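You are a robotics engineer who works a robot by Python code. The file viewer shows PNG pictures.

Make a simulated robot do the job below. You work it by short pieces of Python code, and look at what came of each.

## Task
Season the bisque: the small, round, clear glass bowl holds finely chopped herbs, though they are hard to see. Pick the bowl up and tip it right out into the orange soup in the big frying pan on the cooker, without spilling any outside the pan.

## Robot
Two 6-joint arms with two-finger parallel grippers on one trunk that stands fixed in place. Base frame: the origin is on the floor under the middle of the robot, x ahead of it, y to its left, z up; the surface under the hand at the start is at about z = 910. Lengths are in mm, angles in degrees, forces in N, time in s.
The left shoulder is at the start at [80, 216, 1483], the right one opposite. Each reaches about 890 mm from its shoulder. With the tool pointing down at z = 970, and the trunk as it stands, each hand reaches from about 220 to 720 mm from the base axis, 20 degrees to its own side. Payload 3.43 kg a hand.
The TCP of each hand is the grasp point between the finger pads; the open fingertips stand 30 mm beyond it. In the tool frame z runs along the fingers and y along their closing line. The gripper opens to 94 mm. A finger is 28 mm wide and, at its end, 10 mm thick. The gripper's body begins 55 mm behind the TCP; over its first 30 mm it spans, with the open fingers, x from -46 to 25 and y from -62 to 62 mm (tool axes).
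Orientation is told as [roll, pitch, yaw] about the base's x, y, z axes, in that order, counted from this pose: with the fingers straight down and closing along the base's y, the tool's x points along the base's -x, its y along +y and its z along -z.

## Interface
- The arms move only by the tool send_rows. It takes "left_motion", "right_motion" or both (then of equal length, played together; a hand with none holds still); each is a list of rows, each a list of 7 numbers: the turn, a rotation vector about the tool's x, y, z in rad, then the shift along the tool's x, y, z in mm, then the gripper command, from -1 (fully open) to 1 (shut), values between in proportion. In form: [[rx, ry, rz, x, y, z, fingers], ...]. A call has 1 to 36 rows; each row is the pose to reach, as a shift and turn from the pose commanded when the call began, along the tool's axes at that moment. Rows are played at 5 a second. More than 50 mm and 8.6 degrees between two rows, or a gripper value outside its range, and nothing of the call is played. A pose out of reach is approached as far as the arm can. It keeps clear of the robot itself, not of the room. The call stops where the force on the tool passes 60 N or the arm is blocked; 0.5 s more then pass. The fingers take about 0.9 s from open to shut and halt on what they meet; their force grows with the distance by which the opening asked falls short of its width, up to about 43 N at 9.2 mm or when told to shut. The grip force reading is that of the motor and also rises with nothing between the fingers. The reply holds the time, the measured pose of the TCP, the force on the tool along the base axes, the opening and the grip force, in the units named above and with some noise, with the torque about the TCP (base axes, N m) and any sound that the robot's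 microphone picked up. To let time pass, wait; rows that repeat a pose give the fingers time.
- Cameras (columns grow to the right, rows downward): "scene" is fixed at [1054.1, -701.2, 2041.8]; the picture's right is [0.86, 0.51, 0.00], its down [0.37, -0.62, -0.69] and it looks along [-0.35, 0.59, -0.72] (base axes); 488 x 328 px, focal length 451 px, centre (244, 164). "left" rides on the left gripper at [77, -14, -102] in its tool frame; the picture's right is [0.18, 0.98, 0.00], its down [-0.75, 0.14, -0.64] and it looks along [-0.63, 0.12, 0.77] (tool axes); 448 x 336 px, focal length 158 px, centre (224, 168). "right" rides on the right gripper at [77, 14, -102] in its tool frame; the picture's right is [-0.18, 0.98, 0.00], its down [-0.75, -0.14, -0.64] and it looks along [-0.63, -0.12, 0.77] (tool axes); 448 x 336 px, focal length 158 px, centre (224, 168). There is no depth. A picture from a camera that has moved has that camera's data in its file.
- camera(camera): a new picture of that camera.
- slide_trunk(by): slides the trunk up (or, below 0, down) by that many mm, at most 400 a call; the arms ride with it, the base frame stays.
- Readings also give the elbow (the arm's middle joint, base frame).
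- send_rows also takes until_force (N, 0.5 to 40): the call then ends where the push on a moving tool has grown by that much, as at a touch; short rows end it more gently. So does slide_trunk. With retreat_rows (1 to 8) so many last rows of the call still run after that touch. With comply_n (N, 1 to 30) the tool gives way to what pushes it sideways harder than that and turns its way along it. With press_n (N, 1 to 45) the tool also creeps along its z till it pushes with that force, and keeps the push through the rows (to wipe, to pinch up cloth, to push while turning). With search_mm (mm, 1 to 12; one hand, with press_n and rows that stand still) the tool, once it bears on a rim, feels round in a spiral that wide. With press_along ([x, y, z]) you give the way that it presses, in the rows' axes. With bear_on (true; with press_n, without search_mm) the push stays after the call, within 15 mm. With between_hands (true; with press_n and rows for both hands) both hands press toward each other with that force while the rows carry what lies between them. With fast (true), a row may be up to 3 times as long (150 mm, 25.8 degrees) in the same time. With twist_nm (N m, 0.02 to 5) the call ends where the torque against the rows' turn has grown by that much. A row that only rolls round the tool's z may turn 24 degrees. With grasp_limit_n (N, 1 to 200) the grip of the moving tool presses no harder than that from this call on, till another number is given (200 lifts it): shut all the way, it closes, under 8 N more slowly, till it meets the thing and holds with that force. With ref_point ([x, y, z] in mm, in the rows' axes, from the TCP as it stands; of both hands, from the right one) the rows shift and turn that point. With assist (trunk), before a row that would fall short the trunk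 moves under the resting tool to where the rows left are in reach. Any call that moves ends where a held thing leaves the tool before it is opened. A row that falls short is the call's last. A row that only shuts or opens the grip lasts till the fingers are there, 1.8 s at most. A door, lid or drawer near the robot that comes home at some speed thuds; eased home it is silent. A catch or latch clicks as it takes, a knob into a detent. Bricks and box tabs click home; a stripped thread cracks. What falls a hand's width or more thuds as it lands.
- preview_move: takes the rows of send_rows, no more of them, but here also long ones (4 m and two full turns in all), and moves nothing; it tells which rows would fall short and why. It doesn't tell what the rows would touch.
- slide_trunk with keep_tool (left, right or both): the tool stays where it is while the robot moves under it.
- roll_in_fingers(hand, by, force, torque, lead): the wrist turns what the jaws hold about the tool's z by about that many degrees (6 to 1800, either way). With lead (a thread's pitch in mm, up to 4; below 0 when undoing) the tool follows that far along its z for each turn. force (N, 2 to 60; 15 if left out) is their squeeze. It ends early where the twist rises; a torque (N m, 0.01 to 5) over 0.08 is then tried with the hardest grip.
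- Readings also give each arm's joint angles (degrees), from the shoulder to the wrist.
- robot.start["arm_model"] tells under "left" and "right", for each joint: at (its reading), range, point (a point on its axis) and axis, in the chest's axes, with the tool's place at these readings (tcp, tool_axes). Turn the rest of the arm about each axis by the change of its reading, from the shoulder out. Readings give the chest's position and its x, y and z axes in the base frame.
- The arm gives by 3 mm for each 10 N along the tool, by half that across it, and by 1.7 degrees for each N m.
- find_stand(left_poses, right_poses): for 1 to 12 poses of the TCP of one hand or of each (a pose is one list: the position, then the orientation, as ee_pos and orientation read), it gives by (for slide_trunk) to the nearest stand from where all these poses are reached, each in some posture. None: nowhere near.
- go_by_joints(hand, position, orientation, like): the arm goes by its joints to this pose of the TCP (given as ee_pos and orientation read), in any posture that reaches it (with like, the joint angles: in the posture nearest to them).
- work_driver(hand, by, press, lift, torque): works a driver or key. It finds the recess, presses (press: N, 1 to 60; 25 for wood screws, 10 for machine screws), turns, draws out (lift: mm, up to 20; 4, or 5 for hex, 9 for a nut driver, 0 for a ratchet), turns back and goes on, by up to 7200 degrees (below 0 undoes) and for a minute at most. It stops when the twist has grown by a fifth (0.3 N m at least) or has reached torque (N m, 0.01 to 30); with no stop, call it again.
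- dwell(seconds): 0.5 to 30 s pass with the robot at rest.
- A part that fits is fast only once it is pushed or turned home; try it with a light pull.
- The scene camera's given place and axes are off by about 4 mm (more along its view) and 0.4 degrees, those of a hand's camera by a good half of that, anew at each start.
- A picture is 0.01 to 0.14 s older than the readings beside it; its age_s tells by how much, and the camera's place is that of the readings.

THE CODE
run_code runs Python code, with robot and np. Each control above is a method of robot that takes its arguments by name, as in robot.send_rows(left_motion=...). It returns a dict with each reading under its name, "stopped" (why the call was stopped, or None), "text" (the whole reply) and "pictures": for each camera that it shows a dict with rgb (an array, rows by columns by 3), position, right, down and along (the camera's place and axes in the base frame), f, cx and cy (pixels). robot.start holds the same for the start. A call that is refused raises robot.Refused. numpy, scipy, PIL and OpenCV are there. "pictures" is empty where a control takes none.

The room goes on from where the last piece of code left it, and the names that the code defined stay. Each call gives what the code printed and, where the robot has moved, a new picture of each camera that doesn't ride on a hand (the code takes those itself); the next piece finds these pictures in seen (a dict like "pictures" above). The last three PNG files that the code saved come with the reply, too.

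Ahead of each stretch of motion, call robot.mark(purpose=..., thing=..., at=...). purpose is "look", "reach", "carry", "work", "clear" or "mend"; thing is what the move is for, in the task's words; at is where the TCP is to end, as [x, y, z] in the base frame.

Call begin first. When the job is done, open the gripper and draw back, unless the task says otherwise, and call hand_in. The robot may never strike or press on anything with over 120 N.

Request:
begin()

```text
The code runs in /workdir/runs/start0.
time: 0.0
left_ee_pos: [682.2, 216.1, 1170.8]
left_orientation: [0.1, -0.1, 0.0]
left_force: [-0.5, 0.3, -0.5]
left_moment: [-0.02, -0.02, 0.0]
left_opening: 94.2
left_grasp_force: 0.1
left_joint angles: [0.0, 49.3, 0.0, 65.8, 0.0, -115.1, 0.0]
left_elbow: [380.0, 213.0, 1276.6]
right_ee_pos: [682.3, -215.5, 1163.0]
right_orientation: [0.0, 0.0, 0.0]
right_force: [-0.1, -0.5, 1.1]
right_moment: [0.03, -0.01, 0.01]
right_opening: 94.0
right_grasp_force: 0.2
right_joint angles: [0.0, 48.8, 0.0, 65.2, 0.0, -114.0, 0.0]
right_elbow: [376.7, -213.5, 1271.5]
trunk travel left (down, up): [-815.0, 25.0]
chest position: [-0.2, -0.3, 1482.8]
chest axes: [[1.0, 0.0, -0.0004], [0.0, 1.0, 0.0], [0.0004, 0.0, 1.0]]
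at 0 s; pictures: scene
```

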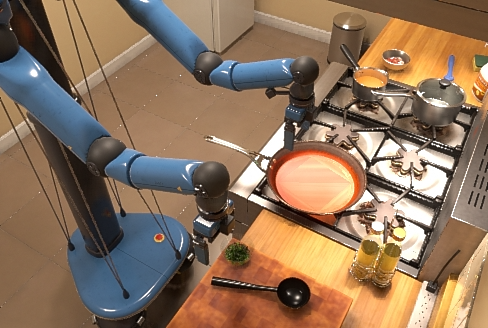

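```python
from PIL import Image
import json
def save(p, name, s=3):
    im=Image.fromarray(p['rgb']); im=im.resize((im.width*s,im.height*s),Image.LANCZOS); im.save(name)
print(robot.start.keys())
print(robot.start['arm_model'])
P={}
for c in ['scene','left','right']:
    r=robot.camera(camera=c); P[c]=r['pictures'][c]; save(P[c],c+'.png')
    print({k:v for k,v in P[c].items() if k!='rgb'})
```

```text
dict_keys(['stopped', 'text', 'time', 'left_ee_pos', 'left_orientation', 'left_force', 'left_moment', 'left_opening', 'left_grasp_force', 'left_joint angles', 'left_elbow', 'right_ee_pos', 'right_orientation', 'right_force', 'right_moment', 'right_opening', 'right_grasp_force', 'right_joint angles', 'right_elbow', 'trunk travel left (down, up)', 'chest position', 'chest axes', 'pictures', 'arm_model'])
{'left': {'at': [0.0, 49.26, 0.0, 65.82, 0.0, -115.08, 0.01], 'range': [[-107.0, 107.0], [-66.0, 124.0], [0.0, 0.0], [2.0, 147.0], [-164.0, 164.0], [-115.0, 115.0], [-172.0, 172.0]], 'point': [[79.4, 215.6, 102.1], [79.5, 215.6, 0.2], [161.9, 215.6, -70.7], [378.3, 215.6, -208.2], [486.0, 215.6, -198.6], [681.6, 215.6, -107.0], [681.6, 215.6, -177.0]], 'axis': [[-0.0004, 0.0, 1.0], [0.0, -1.0, 0.0], [0.0, 0.0, 0.0], [0.0, -1.0, 0.0], [-0.9056, 0.0, -0.4241], [0.0, -1.0, 0.0001], [-0.0003, 0.0001, 1.0]], 'slides': [False, False, False, False, False, False, False], 'tcp': [681.7, 215.6, -312.0], 'tool_axes': [[-1.0, -0.0002, -0.0003], [-0.0002, 1.0, -0.0001], [0.0003, -0.0001, -1.0]]}, 'right': {'at': [0.0, 48.76, 0.0, 65.23, 0.0, -113.99, 0.01], 'range': [[-107.0, 107.0], [-66.0, 124.0], [0.0, 0.0], [2.0, 147.0], [-164.0, 164.0], [-115.0, 115.0], [-172.0, 172.0]], 'point': [[79.4, -215.6, 102.1], [79.5, -215.6, 0.2], [161.3, -215.6, -71.4], [376.5, -215.6, -210.7], [484.4, -215.6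, -203.2], [681.6, -215.6, -115.3], [681.7, -215.6, -185.3]], 'axis': [[0.0004, 0.0, -1.0], [0.0, -1.0, 0.0], [0.0, 0.0, 0.0], [0.0, -1.0, 0.0], [0.9134, 0.0, 0.407], [0.0, -1.0, 0.0001], [0.0004, -0.0001, -1.0]], 'slides': [False, False, False, False, False, False, False], 'tcp': [681.7, -215.6, -320.3], 'tool_axes': [[-1.0, 0.0002, -0.0004], [0.0002, 1.0, -0.0001], [0.0004, -0.0001, -1.0]]}}
{'position': array([1054.1, -701.2, 2041.8]), 'right': array([0.8592, 0.5117, 0.    ]), 'down': array([ 0.3694, -0.6201, -0.6921]), 'along': array([-0.3542,  0.5946, -0.7218]), 'f': 450.6, 'cx': 244.0, 'cy': 164.0, 'age_s': 0.051}
{'position': array([ 604.8,  202.3, 1272.3]), 'right': array([-1.836e-01,  9.830e-01, -2.000e-04]), 'down': array([0.7541, 0.141 , 0.6415]), 'along': array([ 0.6306,  0.1177, -0.7672]), 'f': 158.3, 'cx': 224.0, 'cy': 168.0, 'age_s': 0.041}
{'position': array([ 605.8, -200.2, 1263.9]), 'right': array([0.1842, 0.9829, 0.0024]), 'down': array([ 0.754 , -0.1429,  0.6413]), 'along': array([ 0.6305, -0.1164, -0.7674]), 'f': 158.3, 'cx': 224.0, 'cy': 168.0, 'age_s': 0.028}
at 0 s; pictures: scene.png, left.png, right.png
```

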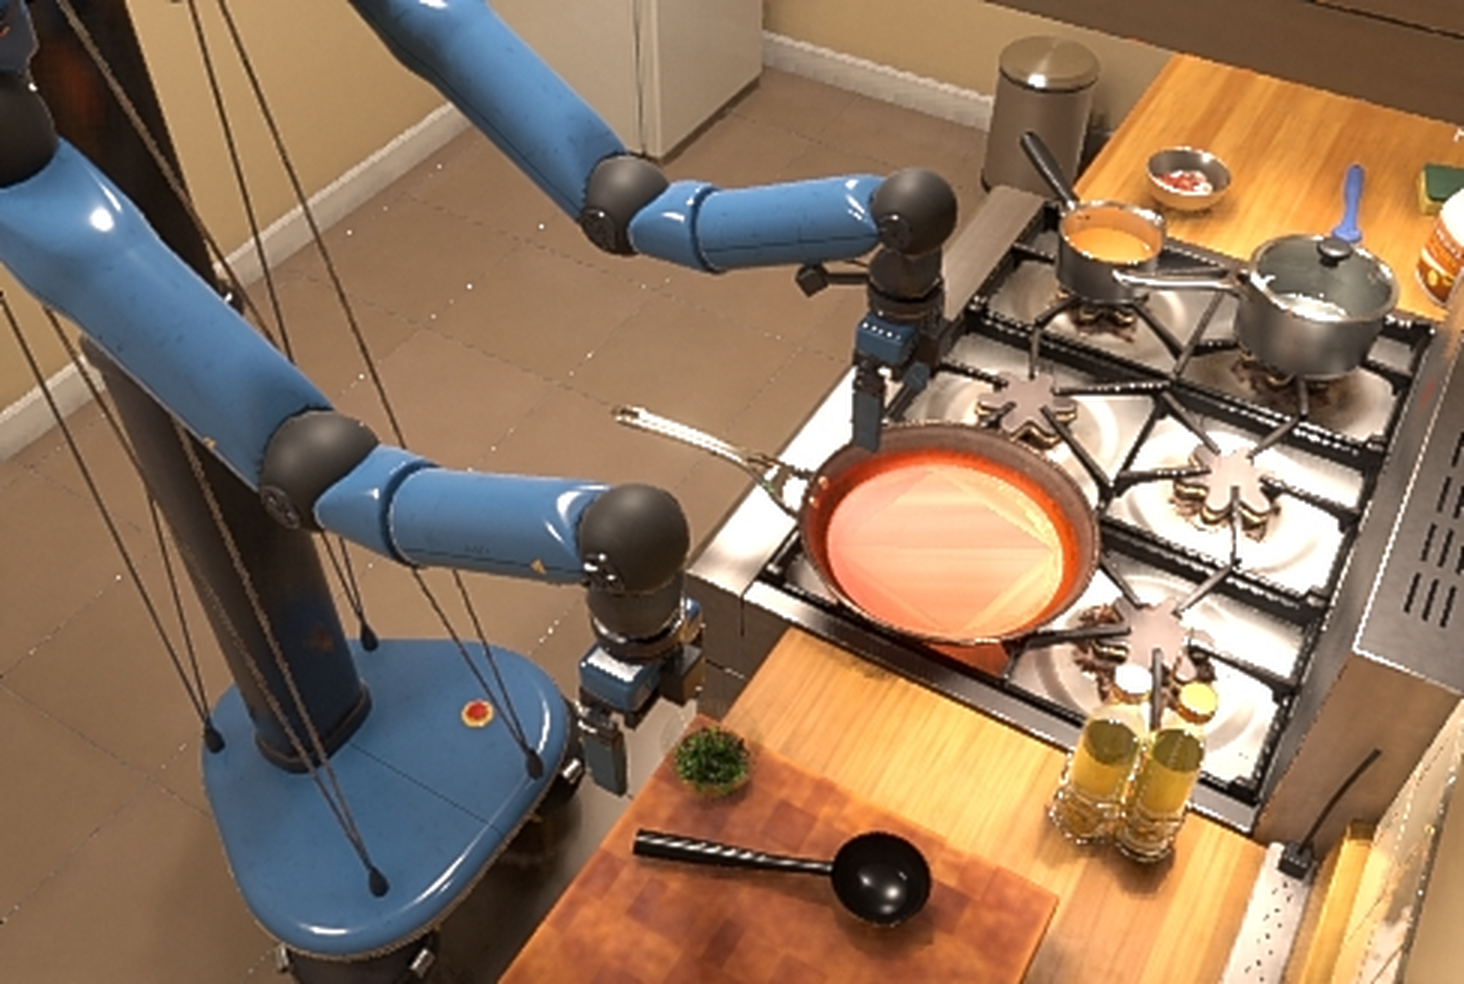

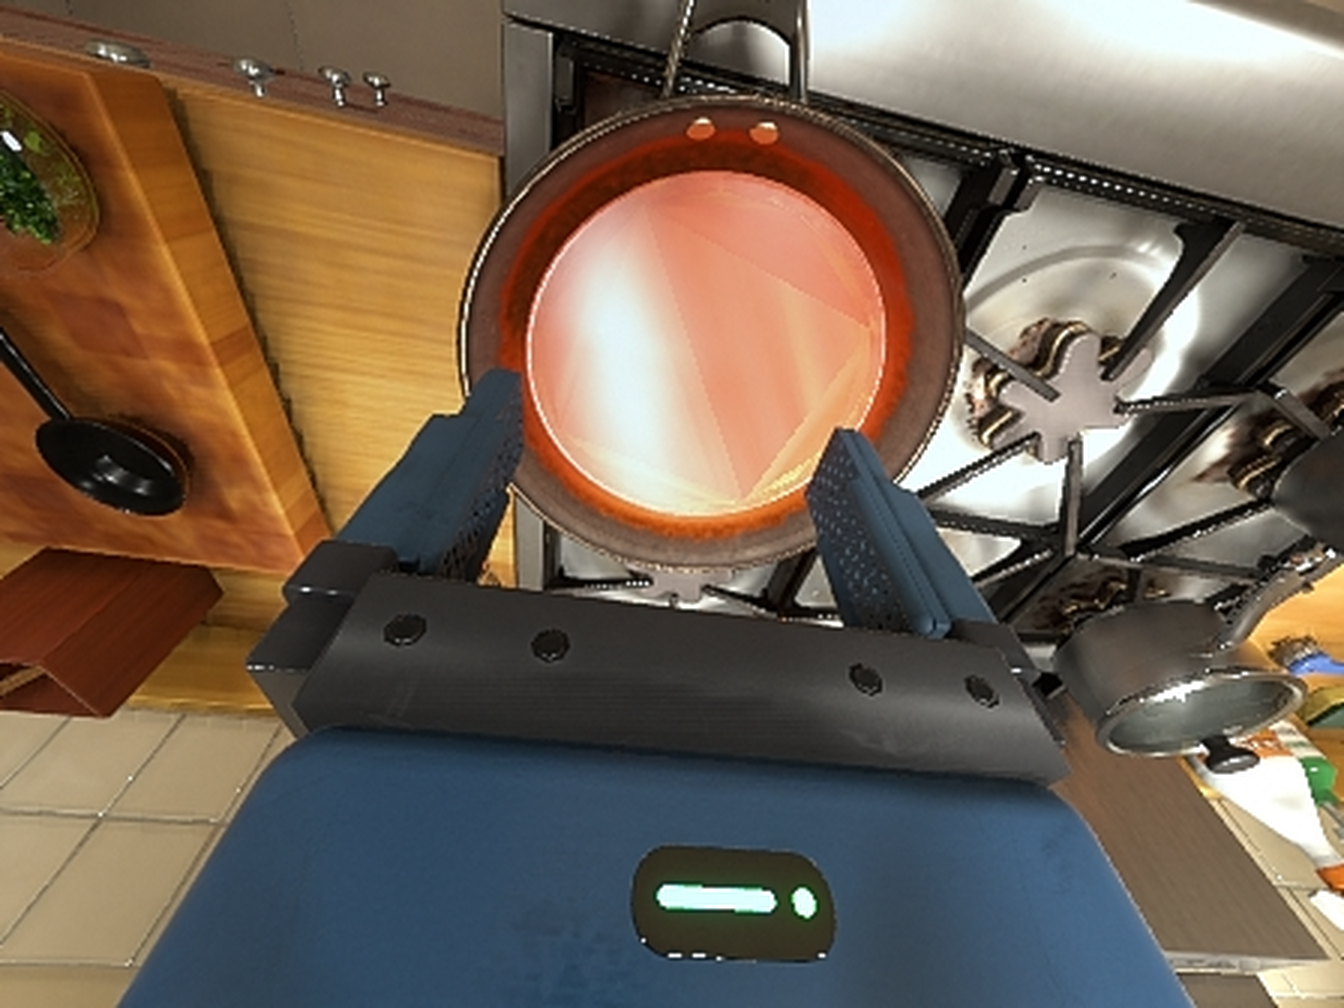

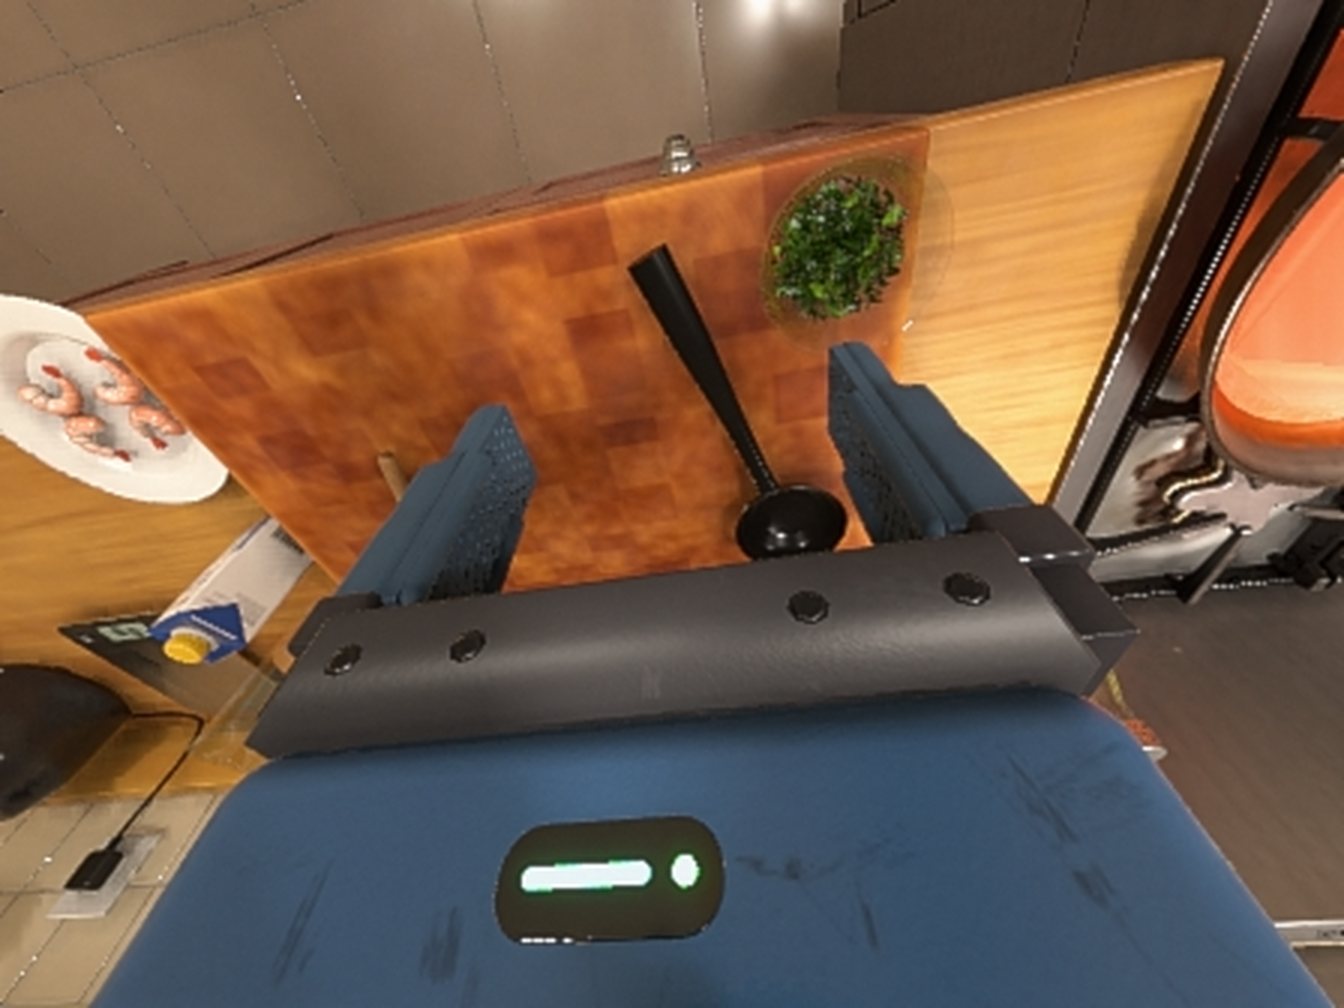

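```python
def crop(p,box,name,s=10):
    im=Image.fromarray(p['rgb']).crop(box); im=im.resize((im.width*s,im.height*s),Image.BICUBIC); im.save(name)
def avg(c,n=8):
    ps=[robot.camera(camera=c)['pictures'][c] for i in range(n)]
    q=dict(ps[0]); q['rgb']=np.mean([p['rgb'] for p in ps],0).astype(np.uint8)
    for k in ['position','right','down','along']: q[k]=np.mean([p[k] for p in ps],0)
    return q
A={c:avg(c) for c in ['scene','left','right']}
crop(A['scene'],(205,225,275,285),'cs.png',16)
crop(A['right'],(235,30,335,130),'cr.png',10)
crop(A['left'],(0,10,80,110),'cl.png',10)
```

```text
at 0 s; pictures: cs.png, cr.png, cl.png
```

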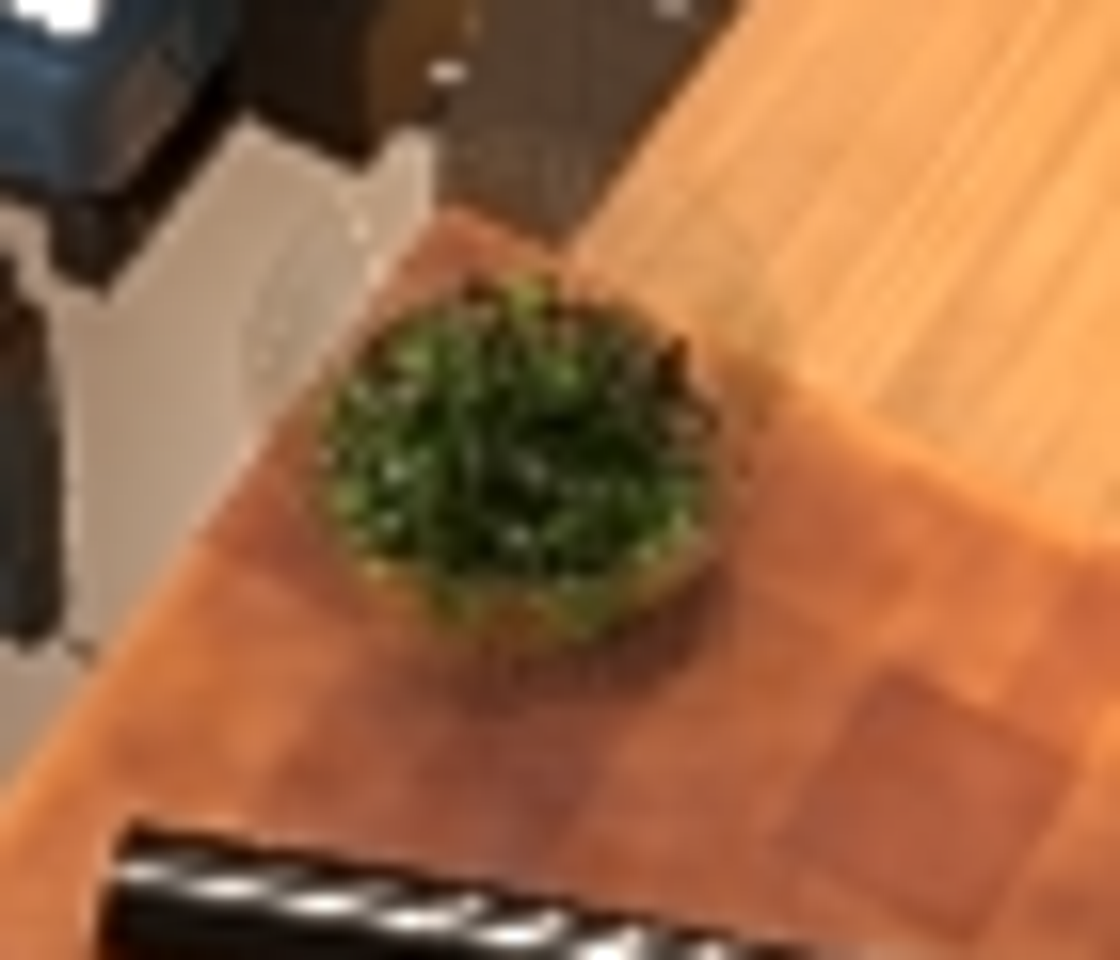

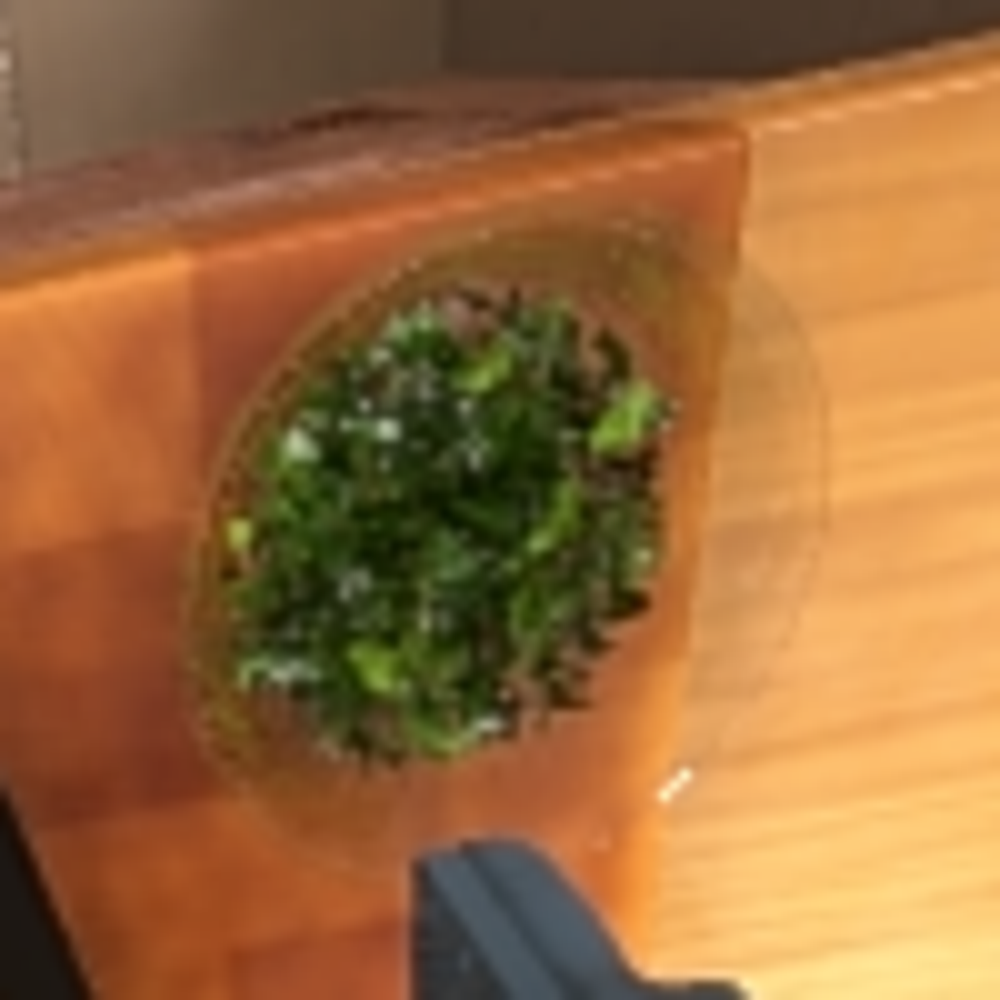

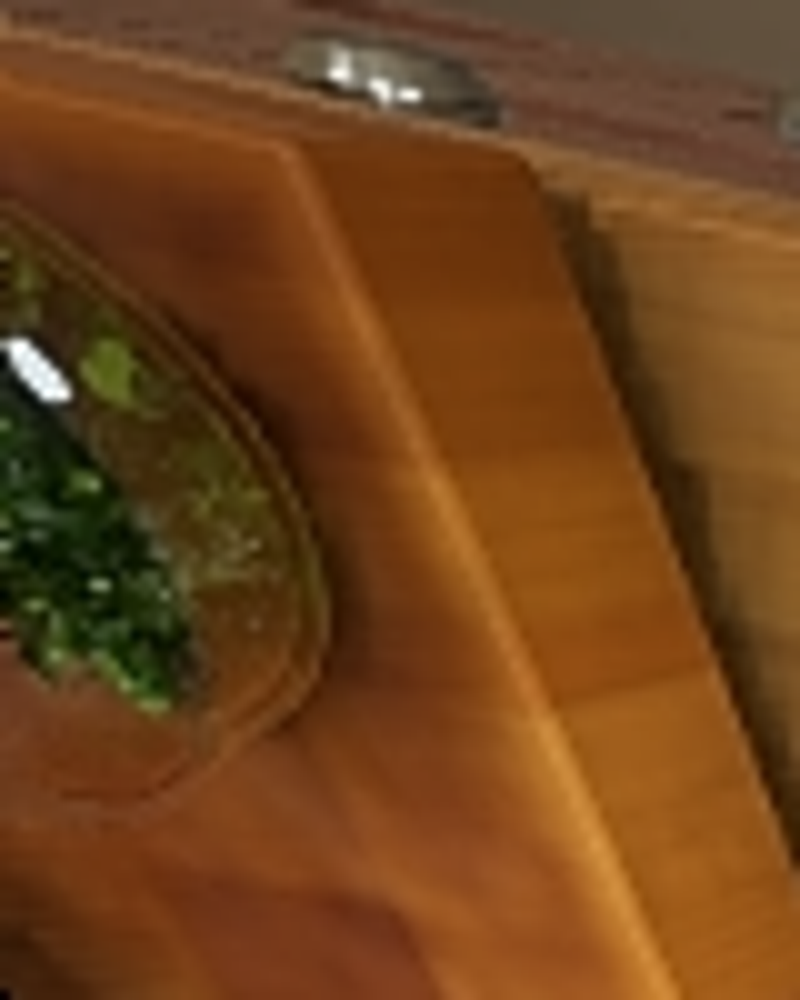

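```python
def ray(p,u,v):
    d=p['along']+p['right']*(u-p['cx'])/p['f']+p['down']*(v-p['cy'])/p['f']
    return np.array(p['position'],float), d/np.linalg.norm(d)
def tri(obs):
    M=np.zeros((3,3));b=np.zeros(3);rs=[]
    for p,u,v in obs:
        o,d=ray(p,u,v);Q=np.eye(3)-np.outer(d,d);M+=Q;b+=Q@o;rs.append((o,Q))
    x=np.linalg.solve(M,b)
    return x.round(1),[round(float(np.linalg.norm(Q@(x-o))),1) for o,Q in rs]
def onz(p,u,v,z):
    o,d=ray(p,u,v);return o+d*(z-o[2])/d[2]
def proj(p,X):
    X=np.atleast_2d(X)-p['position']
    w=X@p['along']
    return np.c_[p['cx']+p['f']*(X@p['right'])/w,p['cy']+p['f']*(X@p['down'])/w]
S,L,Rr=A['scene'],A['left'],A['right']
print('board corner',tri([(S,232.8,237.8),(Rr,309.8,42.5),(L,28.5,24.8)]),tri([(Rr,309.8,42.5),(L,28.5,24.8)]))
print('herb',tri([(S,205+515/16,225+440/16),(Rr,235+44.5,30+52.5)]))
print('counter corner',tri([(S,793/3,628/3),(Rr,1224/3,60/3),(L,502/3,155/3)]))
def enh(p,box,name,s=10):
    import cv2
    a=p['rgb'].astype(np.float32)+5
    # chroma ratio
    r=np.log(a[...,0]/a[...,1])
    x0,y0,x1,y1=box
    r=r[y0:y1,x0:x1]
    g=np.log(a.sum(2))[y0:y1,x0:x1]
    g=g-cv2.GaussianBlur(g,(0,0),2.0)
    g=np.clip(128+g*1500,0,255).astype(np.uint8)
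    Image.fromarray(g).resize((g.shape[1]*s,g.shape[0]*s),Image.BICUBIC).save(name)
enh(Rr,(235,30,335,130),'er.png');enh(S,(205,225,275,285),'es.png',16);enh(L,(0,10,80,110),'el.png')
```

```text
board corner (array([642.7, -77.4, 961.5]), [4.0, 6.1, 3.0]) (array([640.7, -76. , 965.6]), [3.9, 3.9])
herb (array([ 683.7, -117.3,  963.9]), [0.6, 0.6])
counter corner (array([647.4, 102.8, 901.1]), [5.7, 6.2, 1.7])
at 0 s; pictures: er.png, es.png, el.png
```

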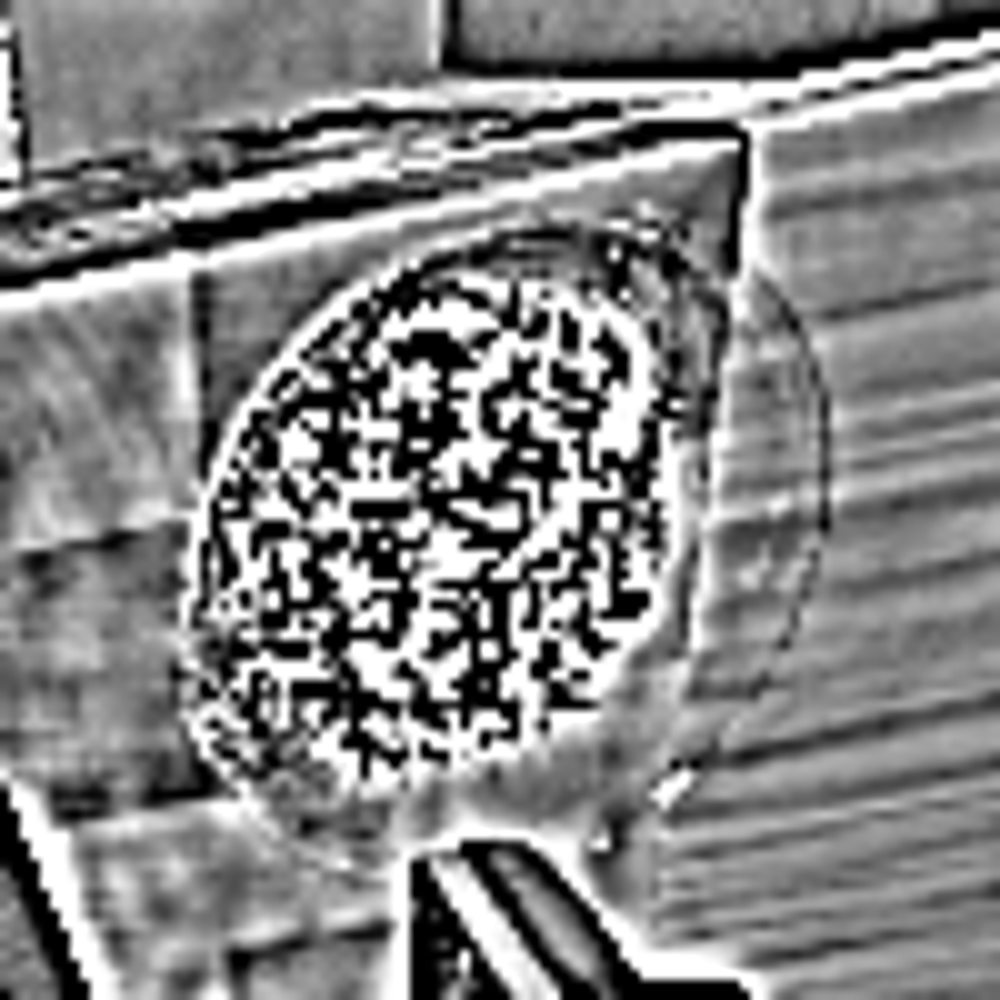

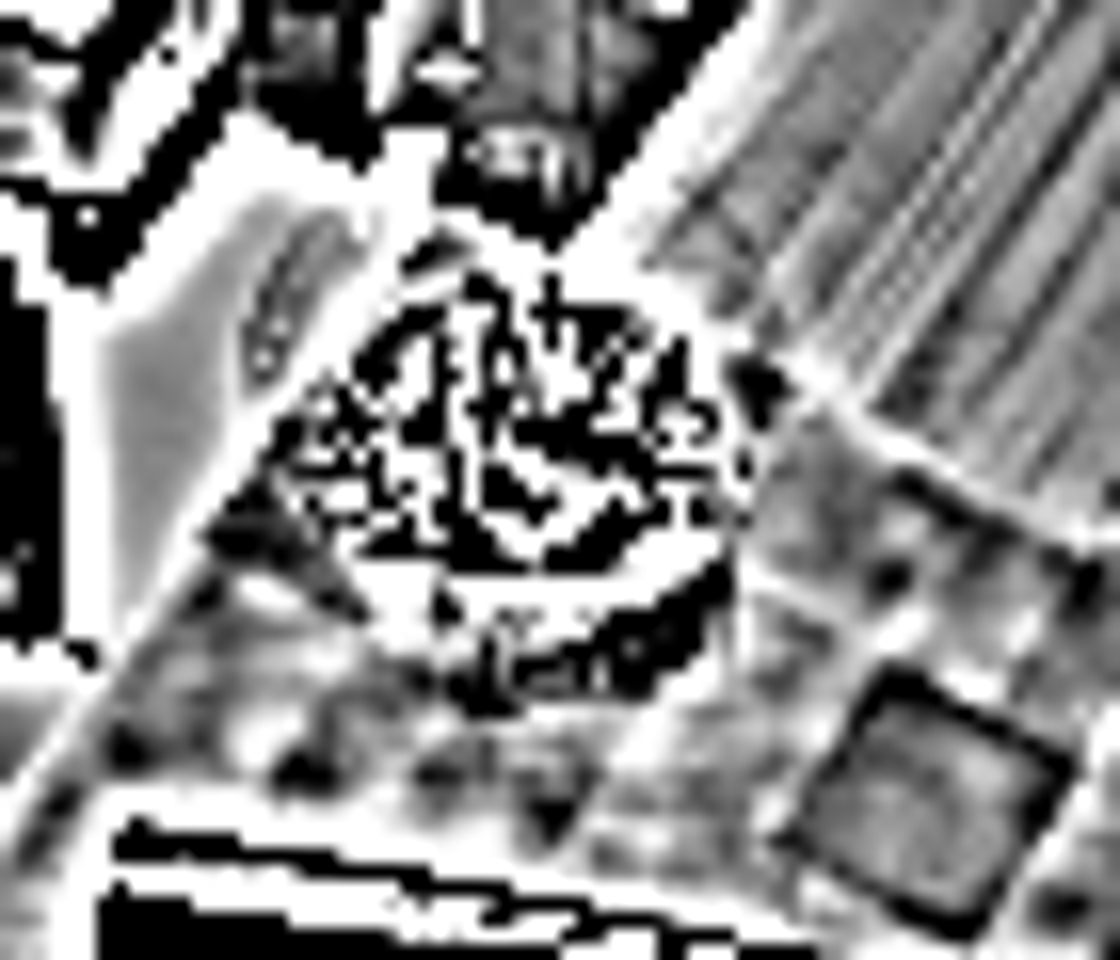

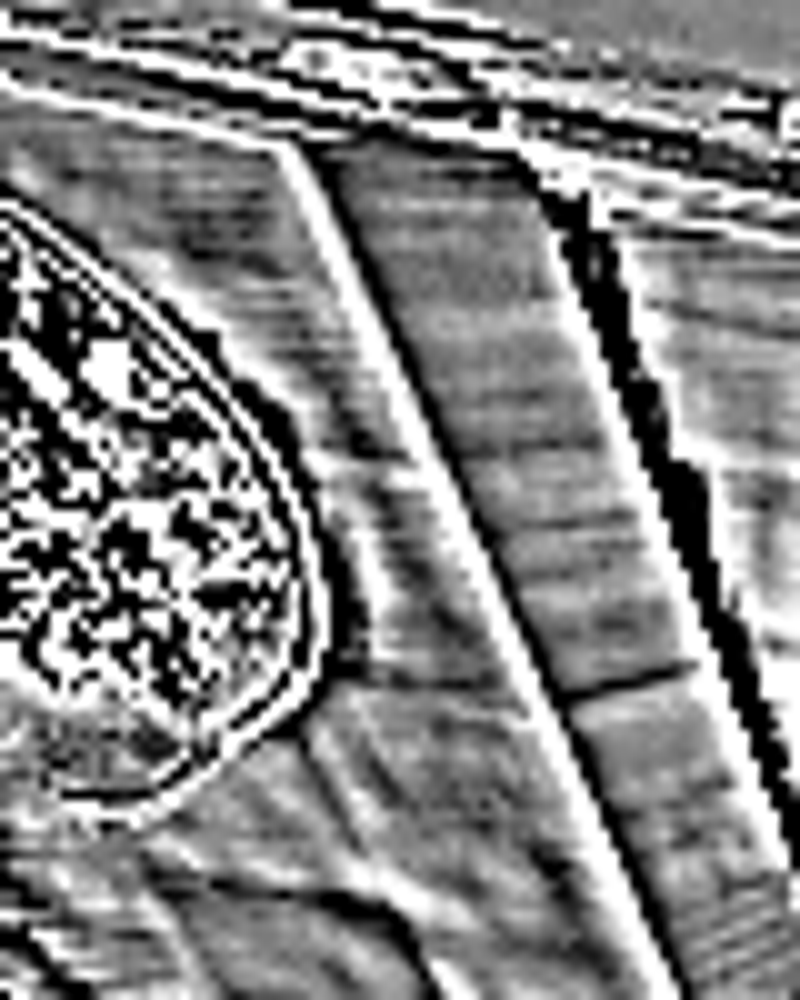

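```python
from scipy.optimize import least_squares
rp=np.array([(750,265),(800,340),(825,430),(828,520),(805,610),(770,690),(690,785),(610,845),(640,205)])/10+(235,30)
sp=np.array([(243,345),(265,262),(325,198),(785,340),(762,270),(700,200),(520,135)])/16+(205,225)
def circ_res(x,obs):
    out=[]
    for p,pts in obs:
        for u,v in pts:
            X=onz(p,u,v,x[2]); out.append(np.hypot(X[0]-x[0],X[1]-x[1])-x[3])
    return out
f=least_squares(circ_res,[684,-117,1000,47],args=([(Rr,rp),(S,sp)],));print(f.x,np.round(f.fun,1))
for z in [990,1000,1010,1020]:
    for nm,o in (('R',(Rr,rp)),('S',(S,sp))):
        g=least_squares(lambda x:circ_res([x[0],x[1],z,x[2]],[o]),[684,-117,47]);print(z,nm,g.x.round(1),np.abs(g.fun).max().round(1))
# pan
lp=np.array([(730,94),(600,127),(500,215),(458,340),(520,495),(600,555),(690,572),(790,555),(920,465),(965,320),(930,200),(840,120)])/3
spp=np.array([(800,520),(830,455),(940,420),(1040,450),(1100,530),(1075,600),(970,644),(870,620),(815,570)])/3
f2=least_squares(circ_res,[760,230,1000,150],args=([(L,lp),(S,spp)],));print('pan',f2.x,np.round(f2.fun,1))
lp2=np.array([(715,171),(600,210),(528,345),(570,460),(700,518),(800,490),(886,340),(840,225)])/3
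sp2=np.array([(826,540),(860,483),(935,463),(1020,487),(1064,555),(1035,615),(880,610)])/3
f3=least_squares(circ_res,[760,230,960,110],args=([(L,lp2),(S,sp2)],));print('soup',f3.x,np.round(f3.fun,1))
print('handle end',onz(S,620/3,412/3,1030),onz(S,620/3,412/3,1060))
print('ladle end',tri([(S,637/3,843/3),(Rr,646/3,256/3)]),'ladle cup',tri([(S,881/3,876/3),(Rr,791/3,522/3),(L,110/3,465/3)]))
print('oil',onz(S,1133/3,682/3,1090),onz(S,1198/3,699/3,1090),onz(S,1085/3,820/3,910),onz(S,1147/3,840/3,910))
```

```text
[ 686.3069129  -118.76287645  996.83107687   47.46403454] [ 1.4  0.9  0.8  1.4  1.5  2.3  2.   1.8  1.9 -0.3 -0.1 -1.5 -2.  -2.8
 -3.9 -3.4]
990 R [ 688.8 -117.6   51. ] 0.7
990 S [ 684.1 -117.8   46.9] 0.6
1000 R [ 685.8 -120.6   49.1] 0.7
1000 S [ 687.6 -123.3   46.5] 0.6
1010 R [ 682.7 -123.7   47.3] 0.7
1010 S [ 691.1 -128.8   46. ] 0.6
1020 R [ 679.7 -126.7   45.4] 0.7
1020 S [ 694.6 -134.4   45.6] 0.6
pan [755.80459376 253.09278596 982.97367326 161.56949542] [ 0.8 -0.9 -1.1 -0.3 -1.8  4.1  2.7  1.9  7.   3.1  2.6  1.8 -1.8 -3.2
 -4.7 -5.8 -4.3 -4.7  2.   2.3  0.3]
soup [755.53088664 254.19880999 947.12278036 127.55325156] [ 2.5  1.6 -0.1 -0.7  3.4  4.4  1.8  1.5  3.  -1.7 -5.5 -3.2 -2.2  0.5
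 -5.2]
handle end [ 389.44345544  173.96897059 1030.        ] [ 409.15060738  148.02009817 1060.        ]
ladle end (array([ 670. , -225.2,  958.9]), [2.1, 2.1]) ladle cup (array([ 873.3, -156.3,  988.7]), [3.5, 5.3, 4.4])
oil [ 999.01326355   64.85651457 1090.        ] [1052.43747964   76.12606863 1090.        ] [1002.95863678   33.75280572  910.        ] [1059.97179957   43.36746896  910.        ]
at 0 s; pictures: none, as the robot has not moved
```

```python
A={c:avg(c,24) for c in ['scene','left','right']}
S,L,Rr=A['scene'],A['left'],A['right']
crop(S,(160,195,370,328),'cs.png',7)
crop(Rr,(190,10,420,195),'cr.png',6)
crop(L,(0,0,180,200),'cl.png',6)
```

```text
at 0 s; pictures: cs.png, cr.png, cl.png
```

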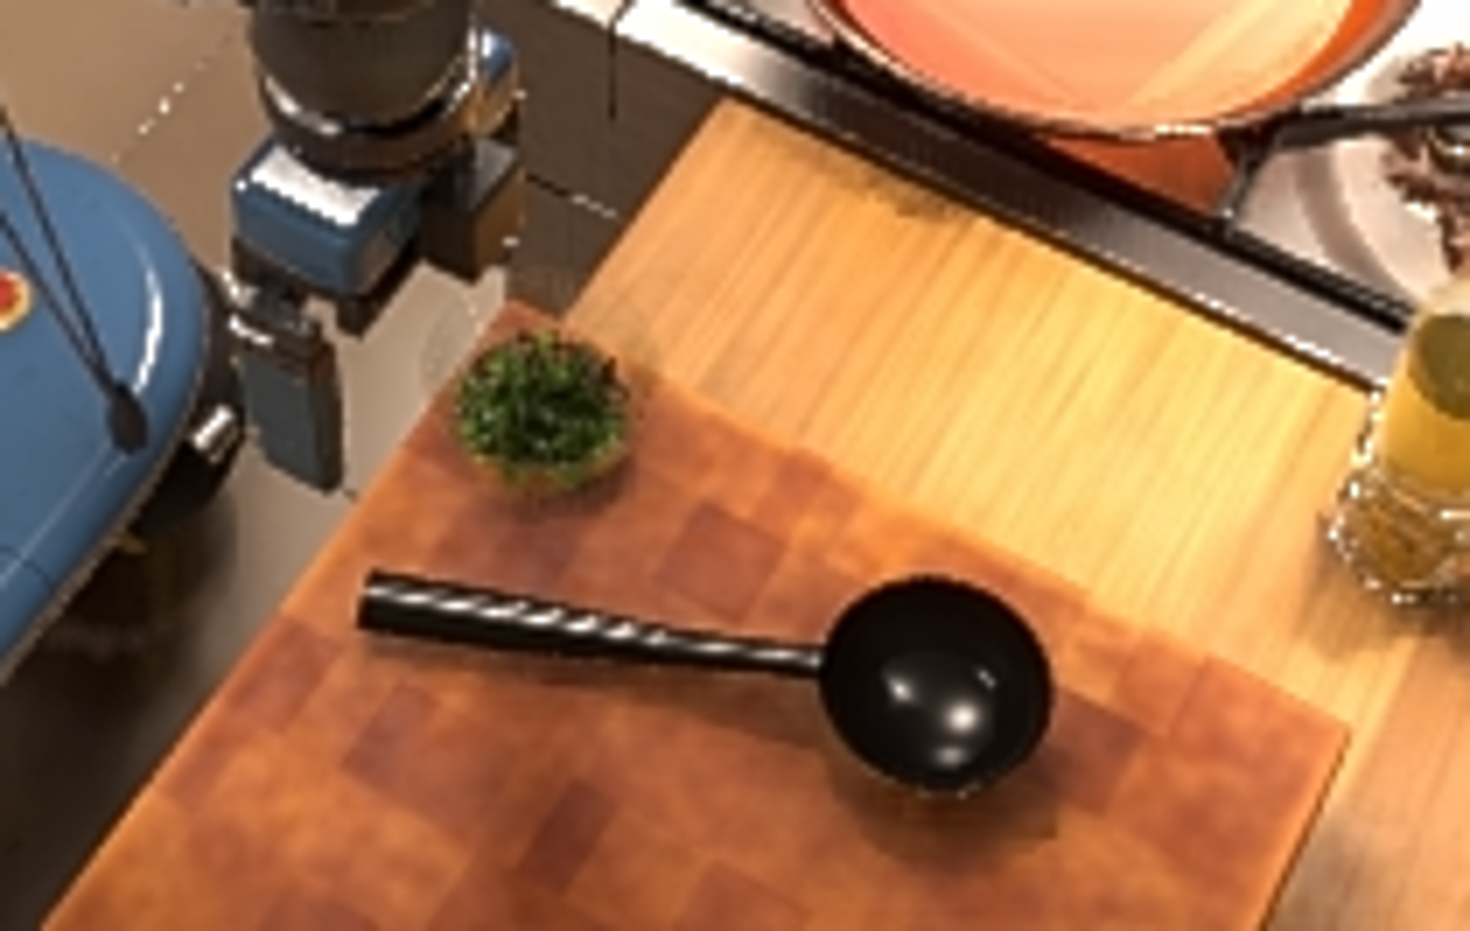

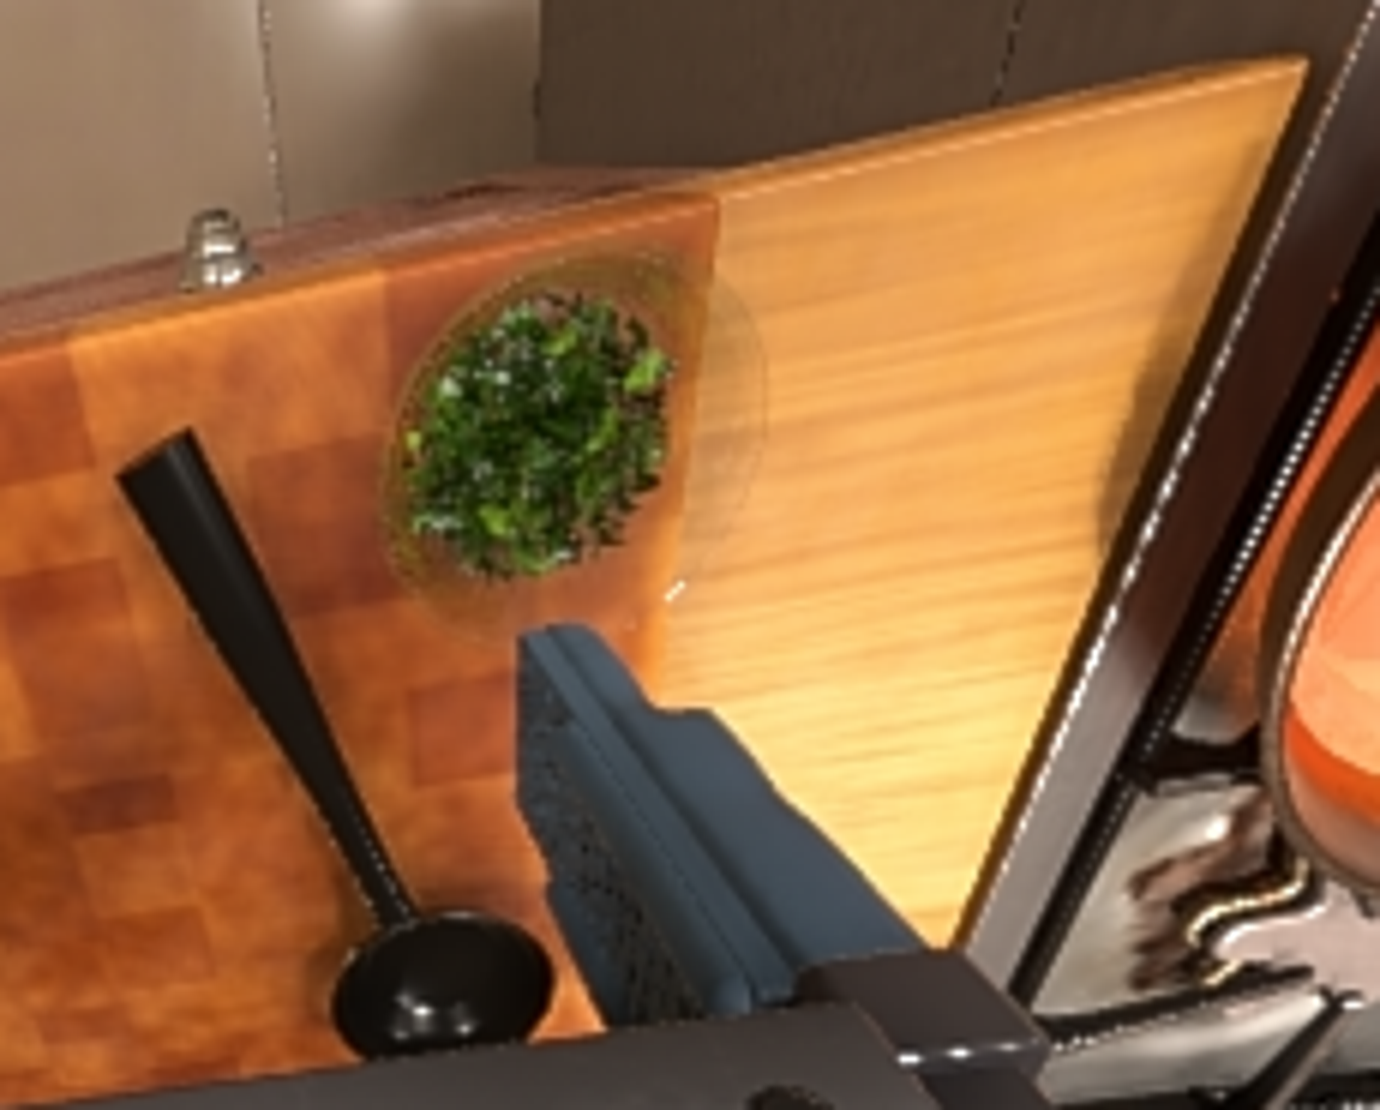

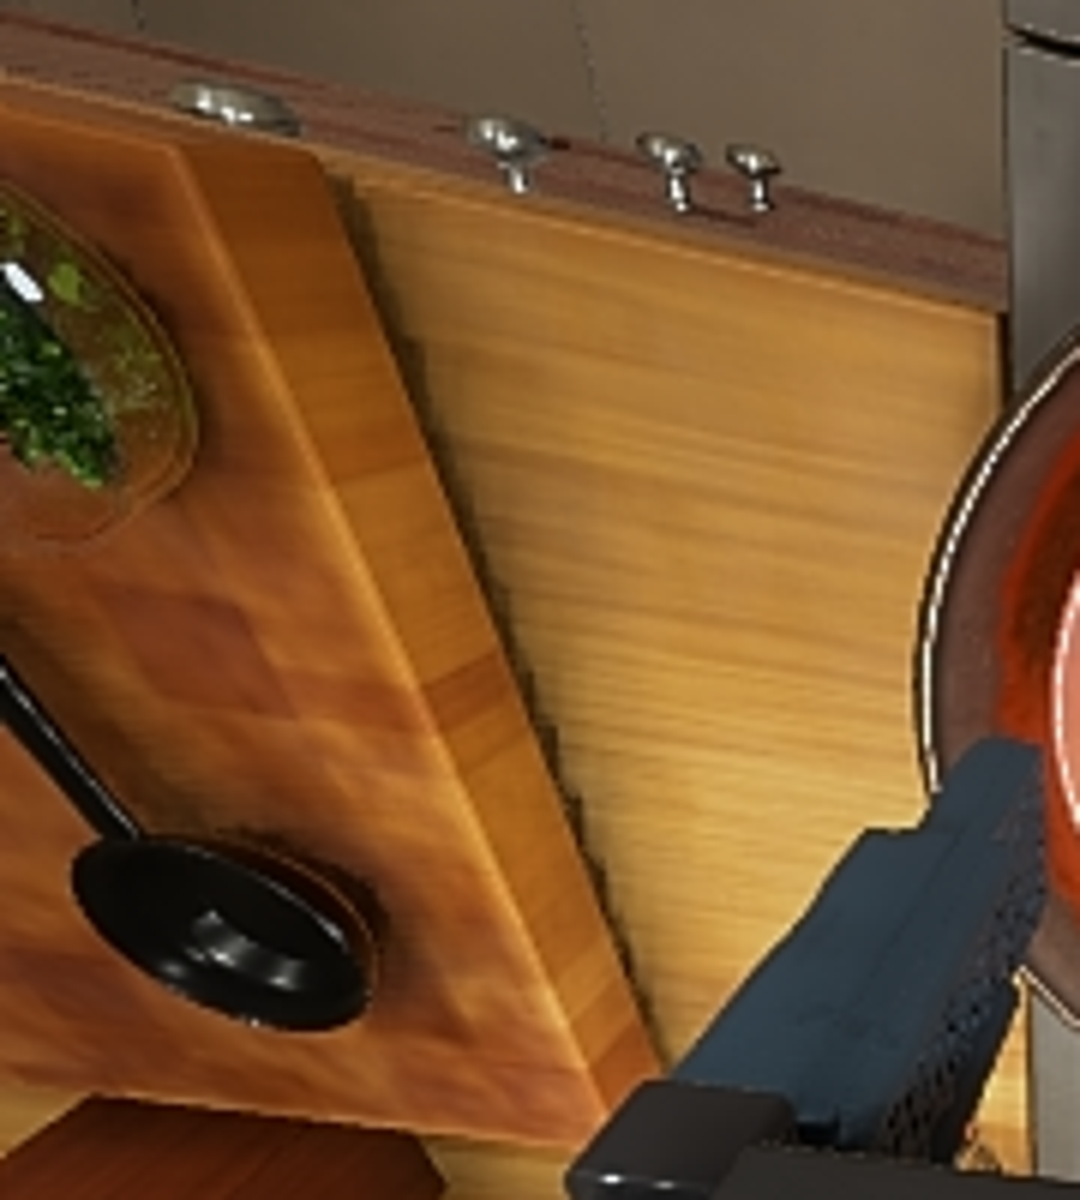

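```python
from scipy.spatial.transform import Rotation as Rot
s_=lambda u,v:(u/7+160,v/7+195); r_=lambda u,v:(u/6+190,v/6+10); l_=lambda u,v:(u/6,v/6)
pts=[('b',dict(S=s_(512,298),R=r_(717,202),L=l_(174,150))),
('b',dict(S=s_(650,572),R=r_(408,688),L=l_(85,575))),
('b',dict(S=s_(702,503),L=l_(248,605))),
('b',dict(S=s_(745,613),R=r_(415,785),L=l_(148,690))),
('b',dict(S=s_(795,543),L=l_(300,716))),
('c',dict(S=s_(727,98),R=r_(1303,68),L=l_(997,317))),
('b',dict(S=s_(1350,733),L=l_(620,1148))),
('b',dict(S=s_(575,826),R=r_(121,805))),
('f',dict(S=s_(367,600),R=r_(153,452))),
('f',dict(S=s_(822,660),R=r_(398,920),L=l_(125,838)))]
cams=dict(S=S,R=Rr,L=L)
def adj(p,d):
    q=dict(p);R=Rot.from_rotvec(np.radians(d[3:6]))
    q['position']=p['position']+d[:3]
    for k in['right','down','along']:q[k]=R.apply(p[k])
    return q
def und(p,uv,k):
    x=(np.array(uv,float)-[p['cx'],p['cy']])/p['f']
    r2=(x**2).sum(-1,keepdims=True)
    return x*(1+k*r2)*p['f']+[p['cx'],p['cy']]
X0=np.array([tri([(cams[k],*v) for k,v in o.items()])[0] for t,o in pts]);print(X0)
def res(x,usek):
    C={k:adj(cams[k],x[7*i:7*i+6]) for i,k in enumerate('SRL')}
    K={k:x[7*i+6] for i,k in enumerate('SRL')}
    out=[]
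    for i,(sp_,sa) in enumerate([(4,.4),(2,.25),(2,.25)]):
        out+=list(x[7*i:7*i+3]/sp_)+list(x[7*i+3:7*i+6]/sa)+[x[7*i+6]/usek]
    zb=x[21];X=x[22:].reshape(-1,3)
    for (t,o),Xi in zip(pts,X):
        for k,v in o.items(): out+=list((proj(C[k],Xi)[0]-und(C[k],v,K[k]))/0.6)
        if t=='b':out.append((Xi[2]-zb)/.5)
        if t=='c':out.append((Xi[2]-910)/4)
    return out
for usek in (1e-5,0.05):
    f=least_squares(res,np.r_[np.zeros(21),955,X0.ravel()],args=(usek,))
    print(usek,f.cost,f.x[:21].reshape(3,7).round(3),f.x[21]);print(f.x[22:].reshape(-1,3).round(1))
```

```text
[[ 643.4  -77.   961.6]
 [ 757.2 -158.8  963.4]
 [ 761.1 -121.2  960.3]
 [ 794.8 -158.   965.2]
 [ 799.2 -120.4  962.5]
 [ 648.2  100.8  904.1]
 [1013.6  -82.1  959.6]
 [ 784.3 -262.1  958.9]
 [ 669.9 -224.7  959.7]
 [ 836.7 -170.2  988.3]]
1e-05 20.554848821454485 [[-1.468 -1.171  1.176  0.233  0.169  0.115 -0.   ]
 [ 2.189  0.904 -0.503  0.053 -0.114 -0.04  -0.   ]
 [-1.822 -0.612  0.229  0.115  0.022 -0.12  -0.   ]] 966.499026812134
[[ 641.7  -75.1  966.3]
 [ 754.3 -157.2  966.7]
 [ 756.2 -116.   966.1]
 [ 790.8 -157.6  967.2]
 [ 793.3 -117.1  966.4]
 [ 646.5  101.1  909.9]
 [1006.7  -79.2  966.2]
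 [ 781.  -260.2  966.6]
 [ 668.6 -224.1  971.8]
 [ 832.8 -168.2  992.3]]
0.05 20.420486405666335 [[-1.337e+00 -1.075e+00  1.079e+00  2.160e-01  1.680e-01  9.300e-02
  -4.000e-03]
 [ 2.233e+00  9.340e-01 -4.670e-01  6.800e-02 -1.000e-01 -1.600e-02
  -2.000e-03]
 [-1.899e+00 -6.650e-01  3.210e-01  1.040e-01  2.900e-02 -1.500e-01
  -2.000e-03]] 966.0169948491088
[[ 642.   -74.8  965.8]
 [ 754.5 -156.9  966.2]
 [ 756.5 -116.   965.7]
 [ 791.1 -157.4  966.7]
 [ 793.5 -117.1  966. ]
 [ 646.8  100.9  909.5]
 [1006.9  -79.4  965.7]
 [ 781.2 -260.1  966.1]
 [ 668.8 -224.   971.3]
 [ 833.  -168.1  991.8]]
at 0 s; pictures: none, as the robot has not moved
```

```python
f=least_squares(res,np.r_[np.zeros(21),955,X0.ravel()],args=(1e-5,),loss='soft_l1')
print(f.x[:21].reshape(3,7).round(2),f.x[21], np.round(f.fun[21:],1))
C={k:adj(cams[k],f.x[7*i:7*i+6]) for i,k in enumerate('SRL')};zb=f.x[21]
silR=np.array([(750,265),(800,340),(825,430),(828,520),(805,610),(770,690),(690,785),(610,845),(640,205),(490,222),(390,262),(300,335),(215,470),(182,640),(200,740),(260,830),(360,878)])/10+(235,30)
silS=np.array([(243,345),(265,262),(325,198),(785,340),(762,270),(700,200),(520,135),(275,470),(350,590),(520,655),(640,620),(720,545),(765,450)])/16+(205,225)
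silL=np.array([(0,195),(100,268),(200,360),(290,480),(332,610),(318,680),(250,745),(130,822),(50,825)])/10+(0,10)
def prof(x):
    cx,cy,zt,rt,rb,rc=x
    z=np.linspace(zb,zt,60);h=z-zb
    r=rb+(rt-rb)*h/(zt-zb)
    r=r-np.where(h<rc,rc-np.sqrt(np.clip(rc**2-(rc-h)**2,0,None)),0)
    return z,r
def sres(x,obs):
    z,r=prof(x);out=[]
    for p,pp in obs:
        for u,v in pp:
            o,d=ray(p,u,v);X=o+np.outer((z-o[2])/d[2],d)
            out.append((np.hypot(X[:,0]-x[0],X[:,1]-x[1])-r).min())
    return out
g=least_squares(sres,[686,-120,1005,48,40,8],args=([(C['R'],silR),(C['S'],silS),(C['L'],silL)],));print(g.x,np.round(g.fun,1))
from PIL import ImageDraw
def overlay(p,box,name,s,curves):
    im=Image.fromarray(p['rgb']).crop(box); im=im.resize((im.width*s,im.height*s),Image.BICUBIC);d=ImageDraw.Draw(im)
    for X,c in curves:
        uv=(proj(p,X)-box[:2])*s
        for u,v in uv:d.ellipse([u-1.5,v-1.5,u+1.5,v+1.5],fill=c)
    im.save(name)
def circle(cx,cy,z,r,n=72):
    t=np.linspace(0,2*np.pi,n);return np.c_[cx+r*np.cos(t),cy+r*np.sin(t),np.full(n,z)]
z,r=prof(g.x)
cur=[(circle(*g.x[:2],z[-1],r[-1]),'cyan'),(circle(*g.x[:2],z[8],r[8]),'blue')]
overlay(C['S'],(205,225,275,285),'cs.png',16,cur);overlay(C['R'],(235,30,335,130),'cr.png',10,cur);overlay(C['L'],(0,10,80,110),'cl.png',10,cur)
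f2=least_squares(circ_res,[760,230,1000,150],args=([(C['L'],lp),(C['S'],spp)],));print('pan',f2.x,np.round(f2.fun,1))
f3=least_squares(circ_res,[760,230,960,110],args=([(C['L'],lp2),(C['S'],sp2)],));print('soup',f3.x,np.round(f3.fun,1))
```

```text
[[-1.11 -0.89  1.07  0.22  0.18  0.11  0.  ]
 [ 2.6   0.8  -0.52  0.03 -0.09 -0.01 -0.  ]
 [-1.75 -0.54  0.26  0.05  0.02 -0.13 -0.  ]] 966.554402808628 [ 0.5 -0.3  0.5  0.9 -0.3 -0.6 -0.4  0.2  0.8 -0.4 -0.4  0.7 -0.4  0.6
  1.6 -1.5 -0.8  0.1 -0.5 -2.2  1.3 -0.5 -0.7  3.8  0.2  0.8 -1.1 -0.1
  0.1  0.5 -0.   0.4 -0.3 -0.1 -0.2 -0.1  0.1 -0.   0.1 -1.2 -1.2  1.1
 -0.5 -0.6  0.7  0.9 -0.   0.1 -0.   0.   0.   0.   0.2  0.1  0.2  0.6
  0.  -0.8]
[ 684.73219467 -123.16756163 1012.37591658   45.72406566   37.37773688
   24.32617878] [ 0.7  0.3  0.2  0.7  0.8  1.5  1.   0.7  1.   0.1  0.4 -0.4 -1.  -0.6
 -0.6 -0.8 -1.8  0.6  1.  -0.2 -0.4 -1.1 -2.1 -1.6  0.2  0.8  1.6  0.8
 -0.1 -0.1 -0.9 -1.1 -0.7  0.   0.5  0.3 -0.3  0.8 -0.4]
pan [750.63368986 252.8151584  989.51488841 159.55002292] [-0.6 -1.7 -1.5 -0.4 -2.1  3.1  1.1 -0.4  4.   0.3  0.2 -0.1 -0.3  0.
  0.1 -1.8 -2.2 -3.8  2.4  2.7  1.1]
soup [750.07160833 253.4809328  955.64904554 125.81669075] [ 1.2  0.9 -0.4 -1.5  1.4  1.9 -0.8 -0.5  4.   0.3 -2.8 -0.8 -0.5  1.9
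 -4.3]
at 0 s; pictures: cs.png, cr.png, cl.png
```

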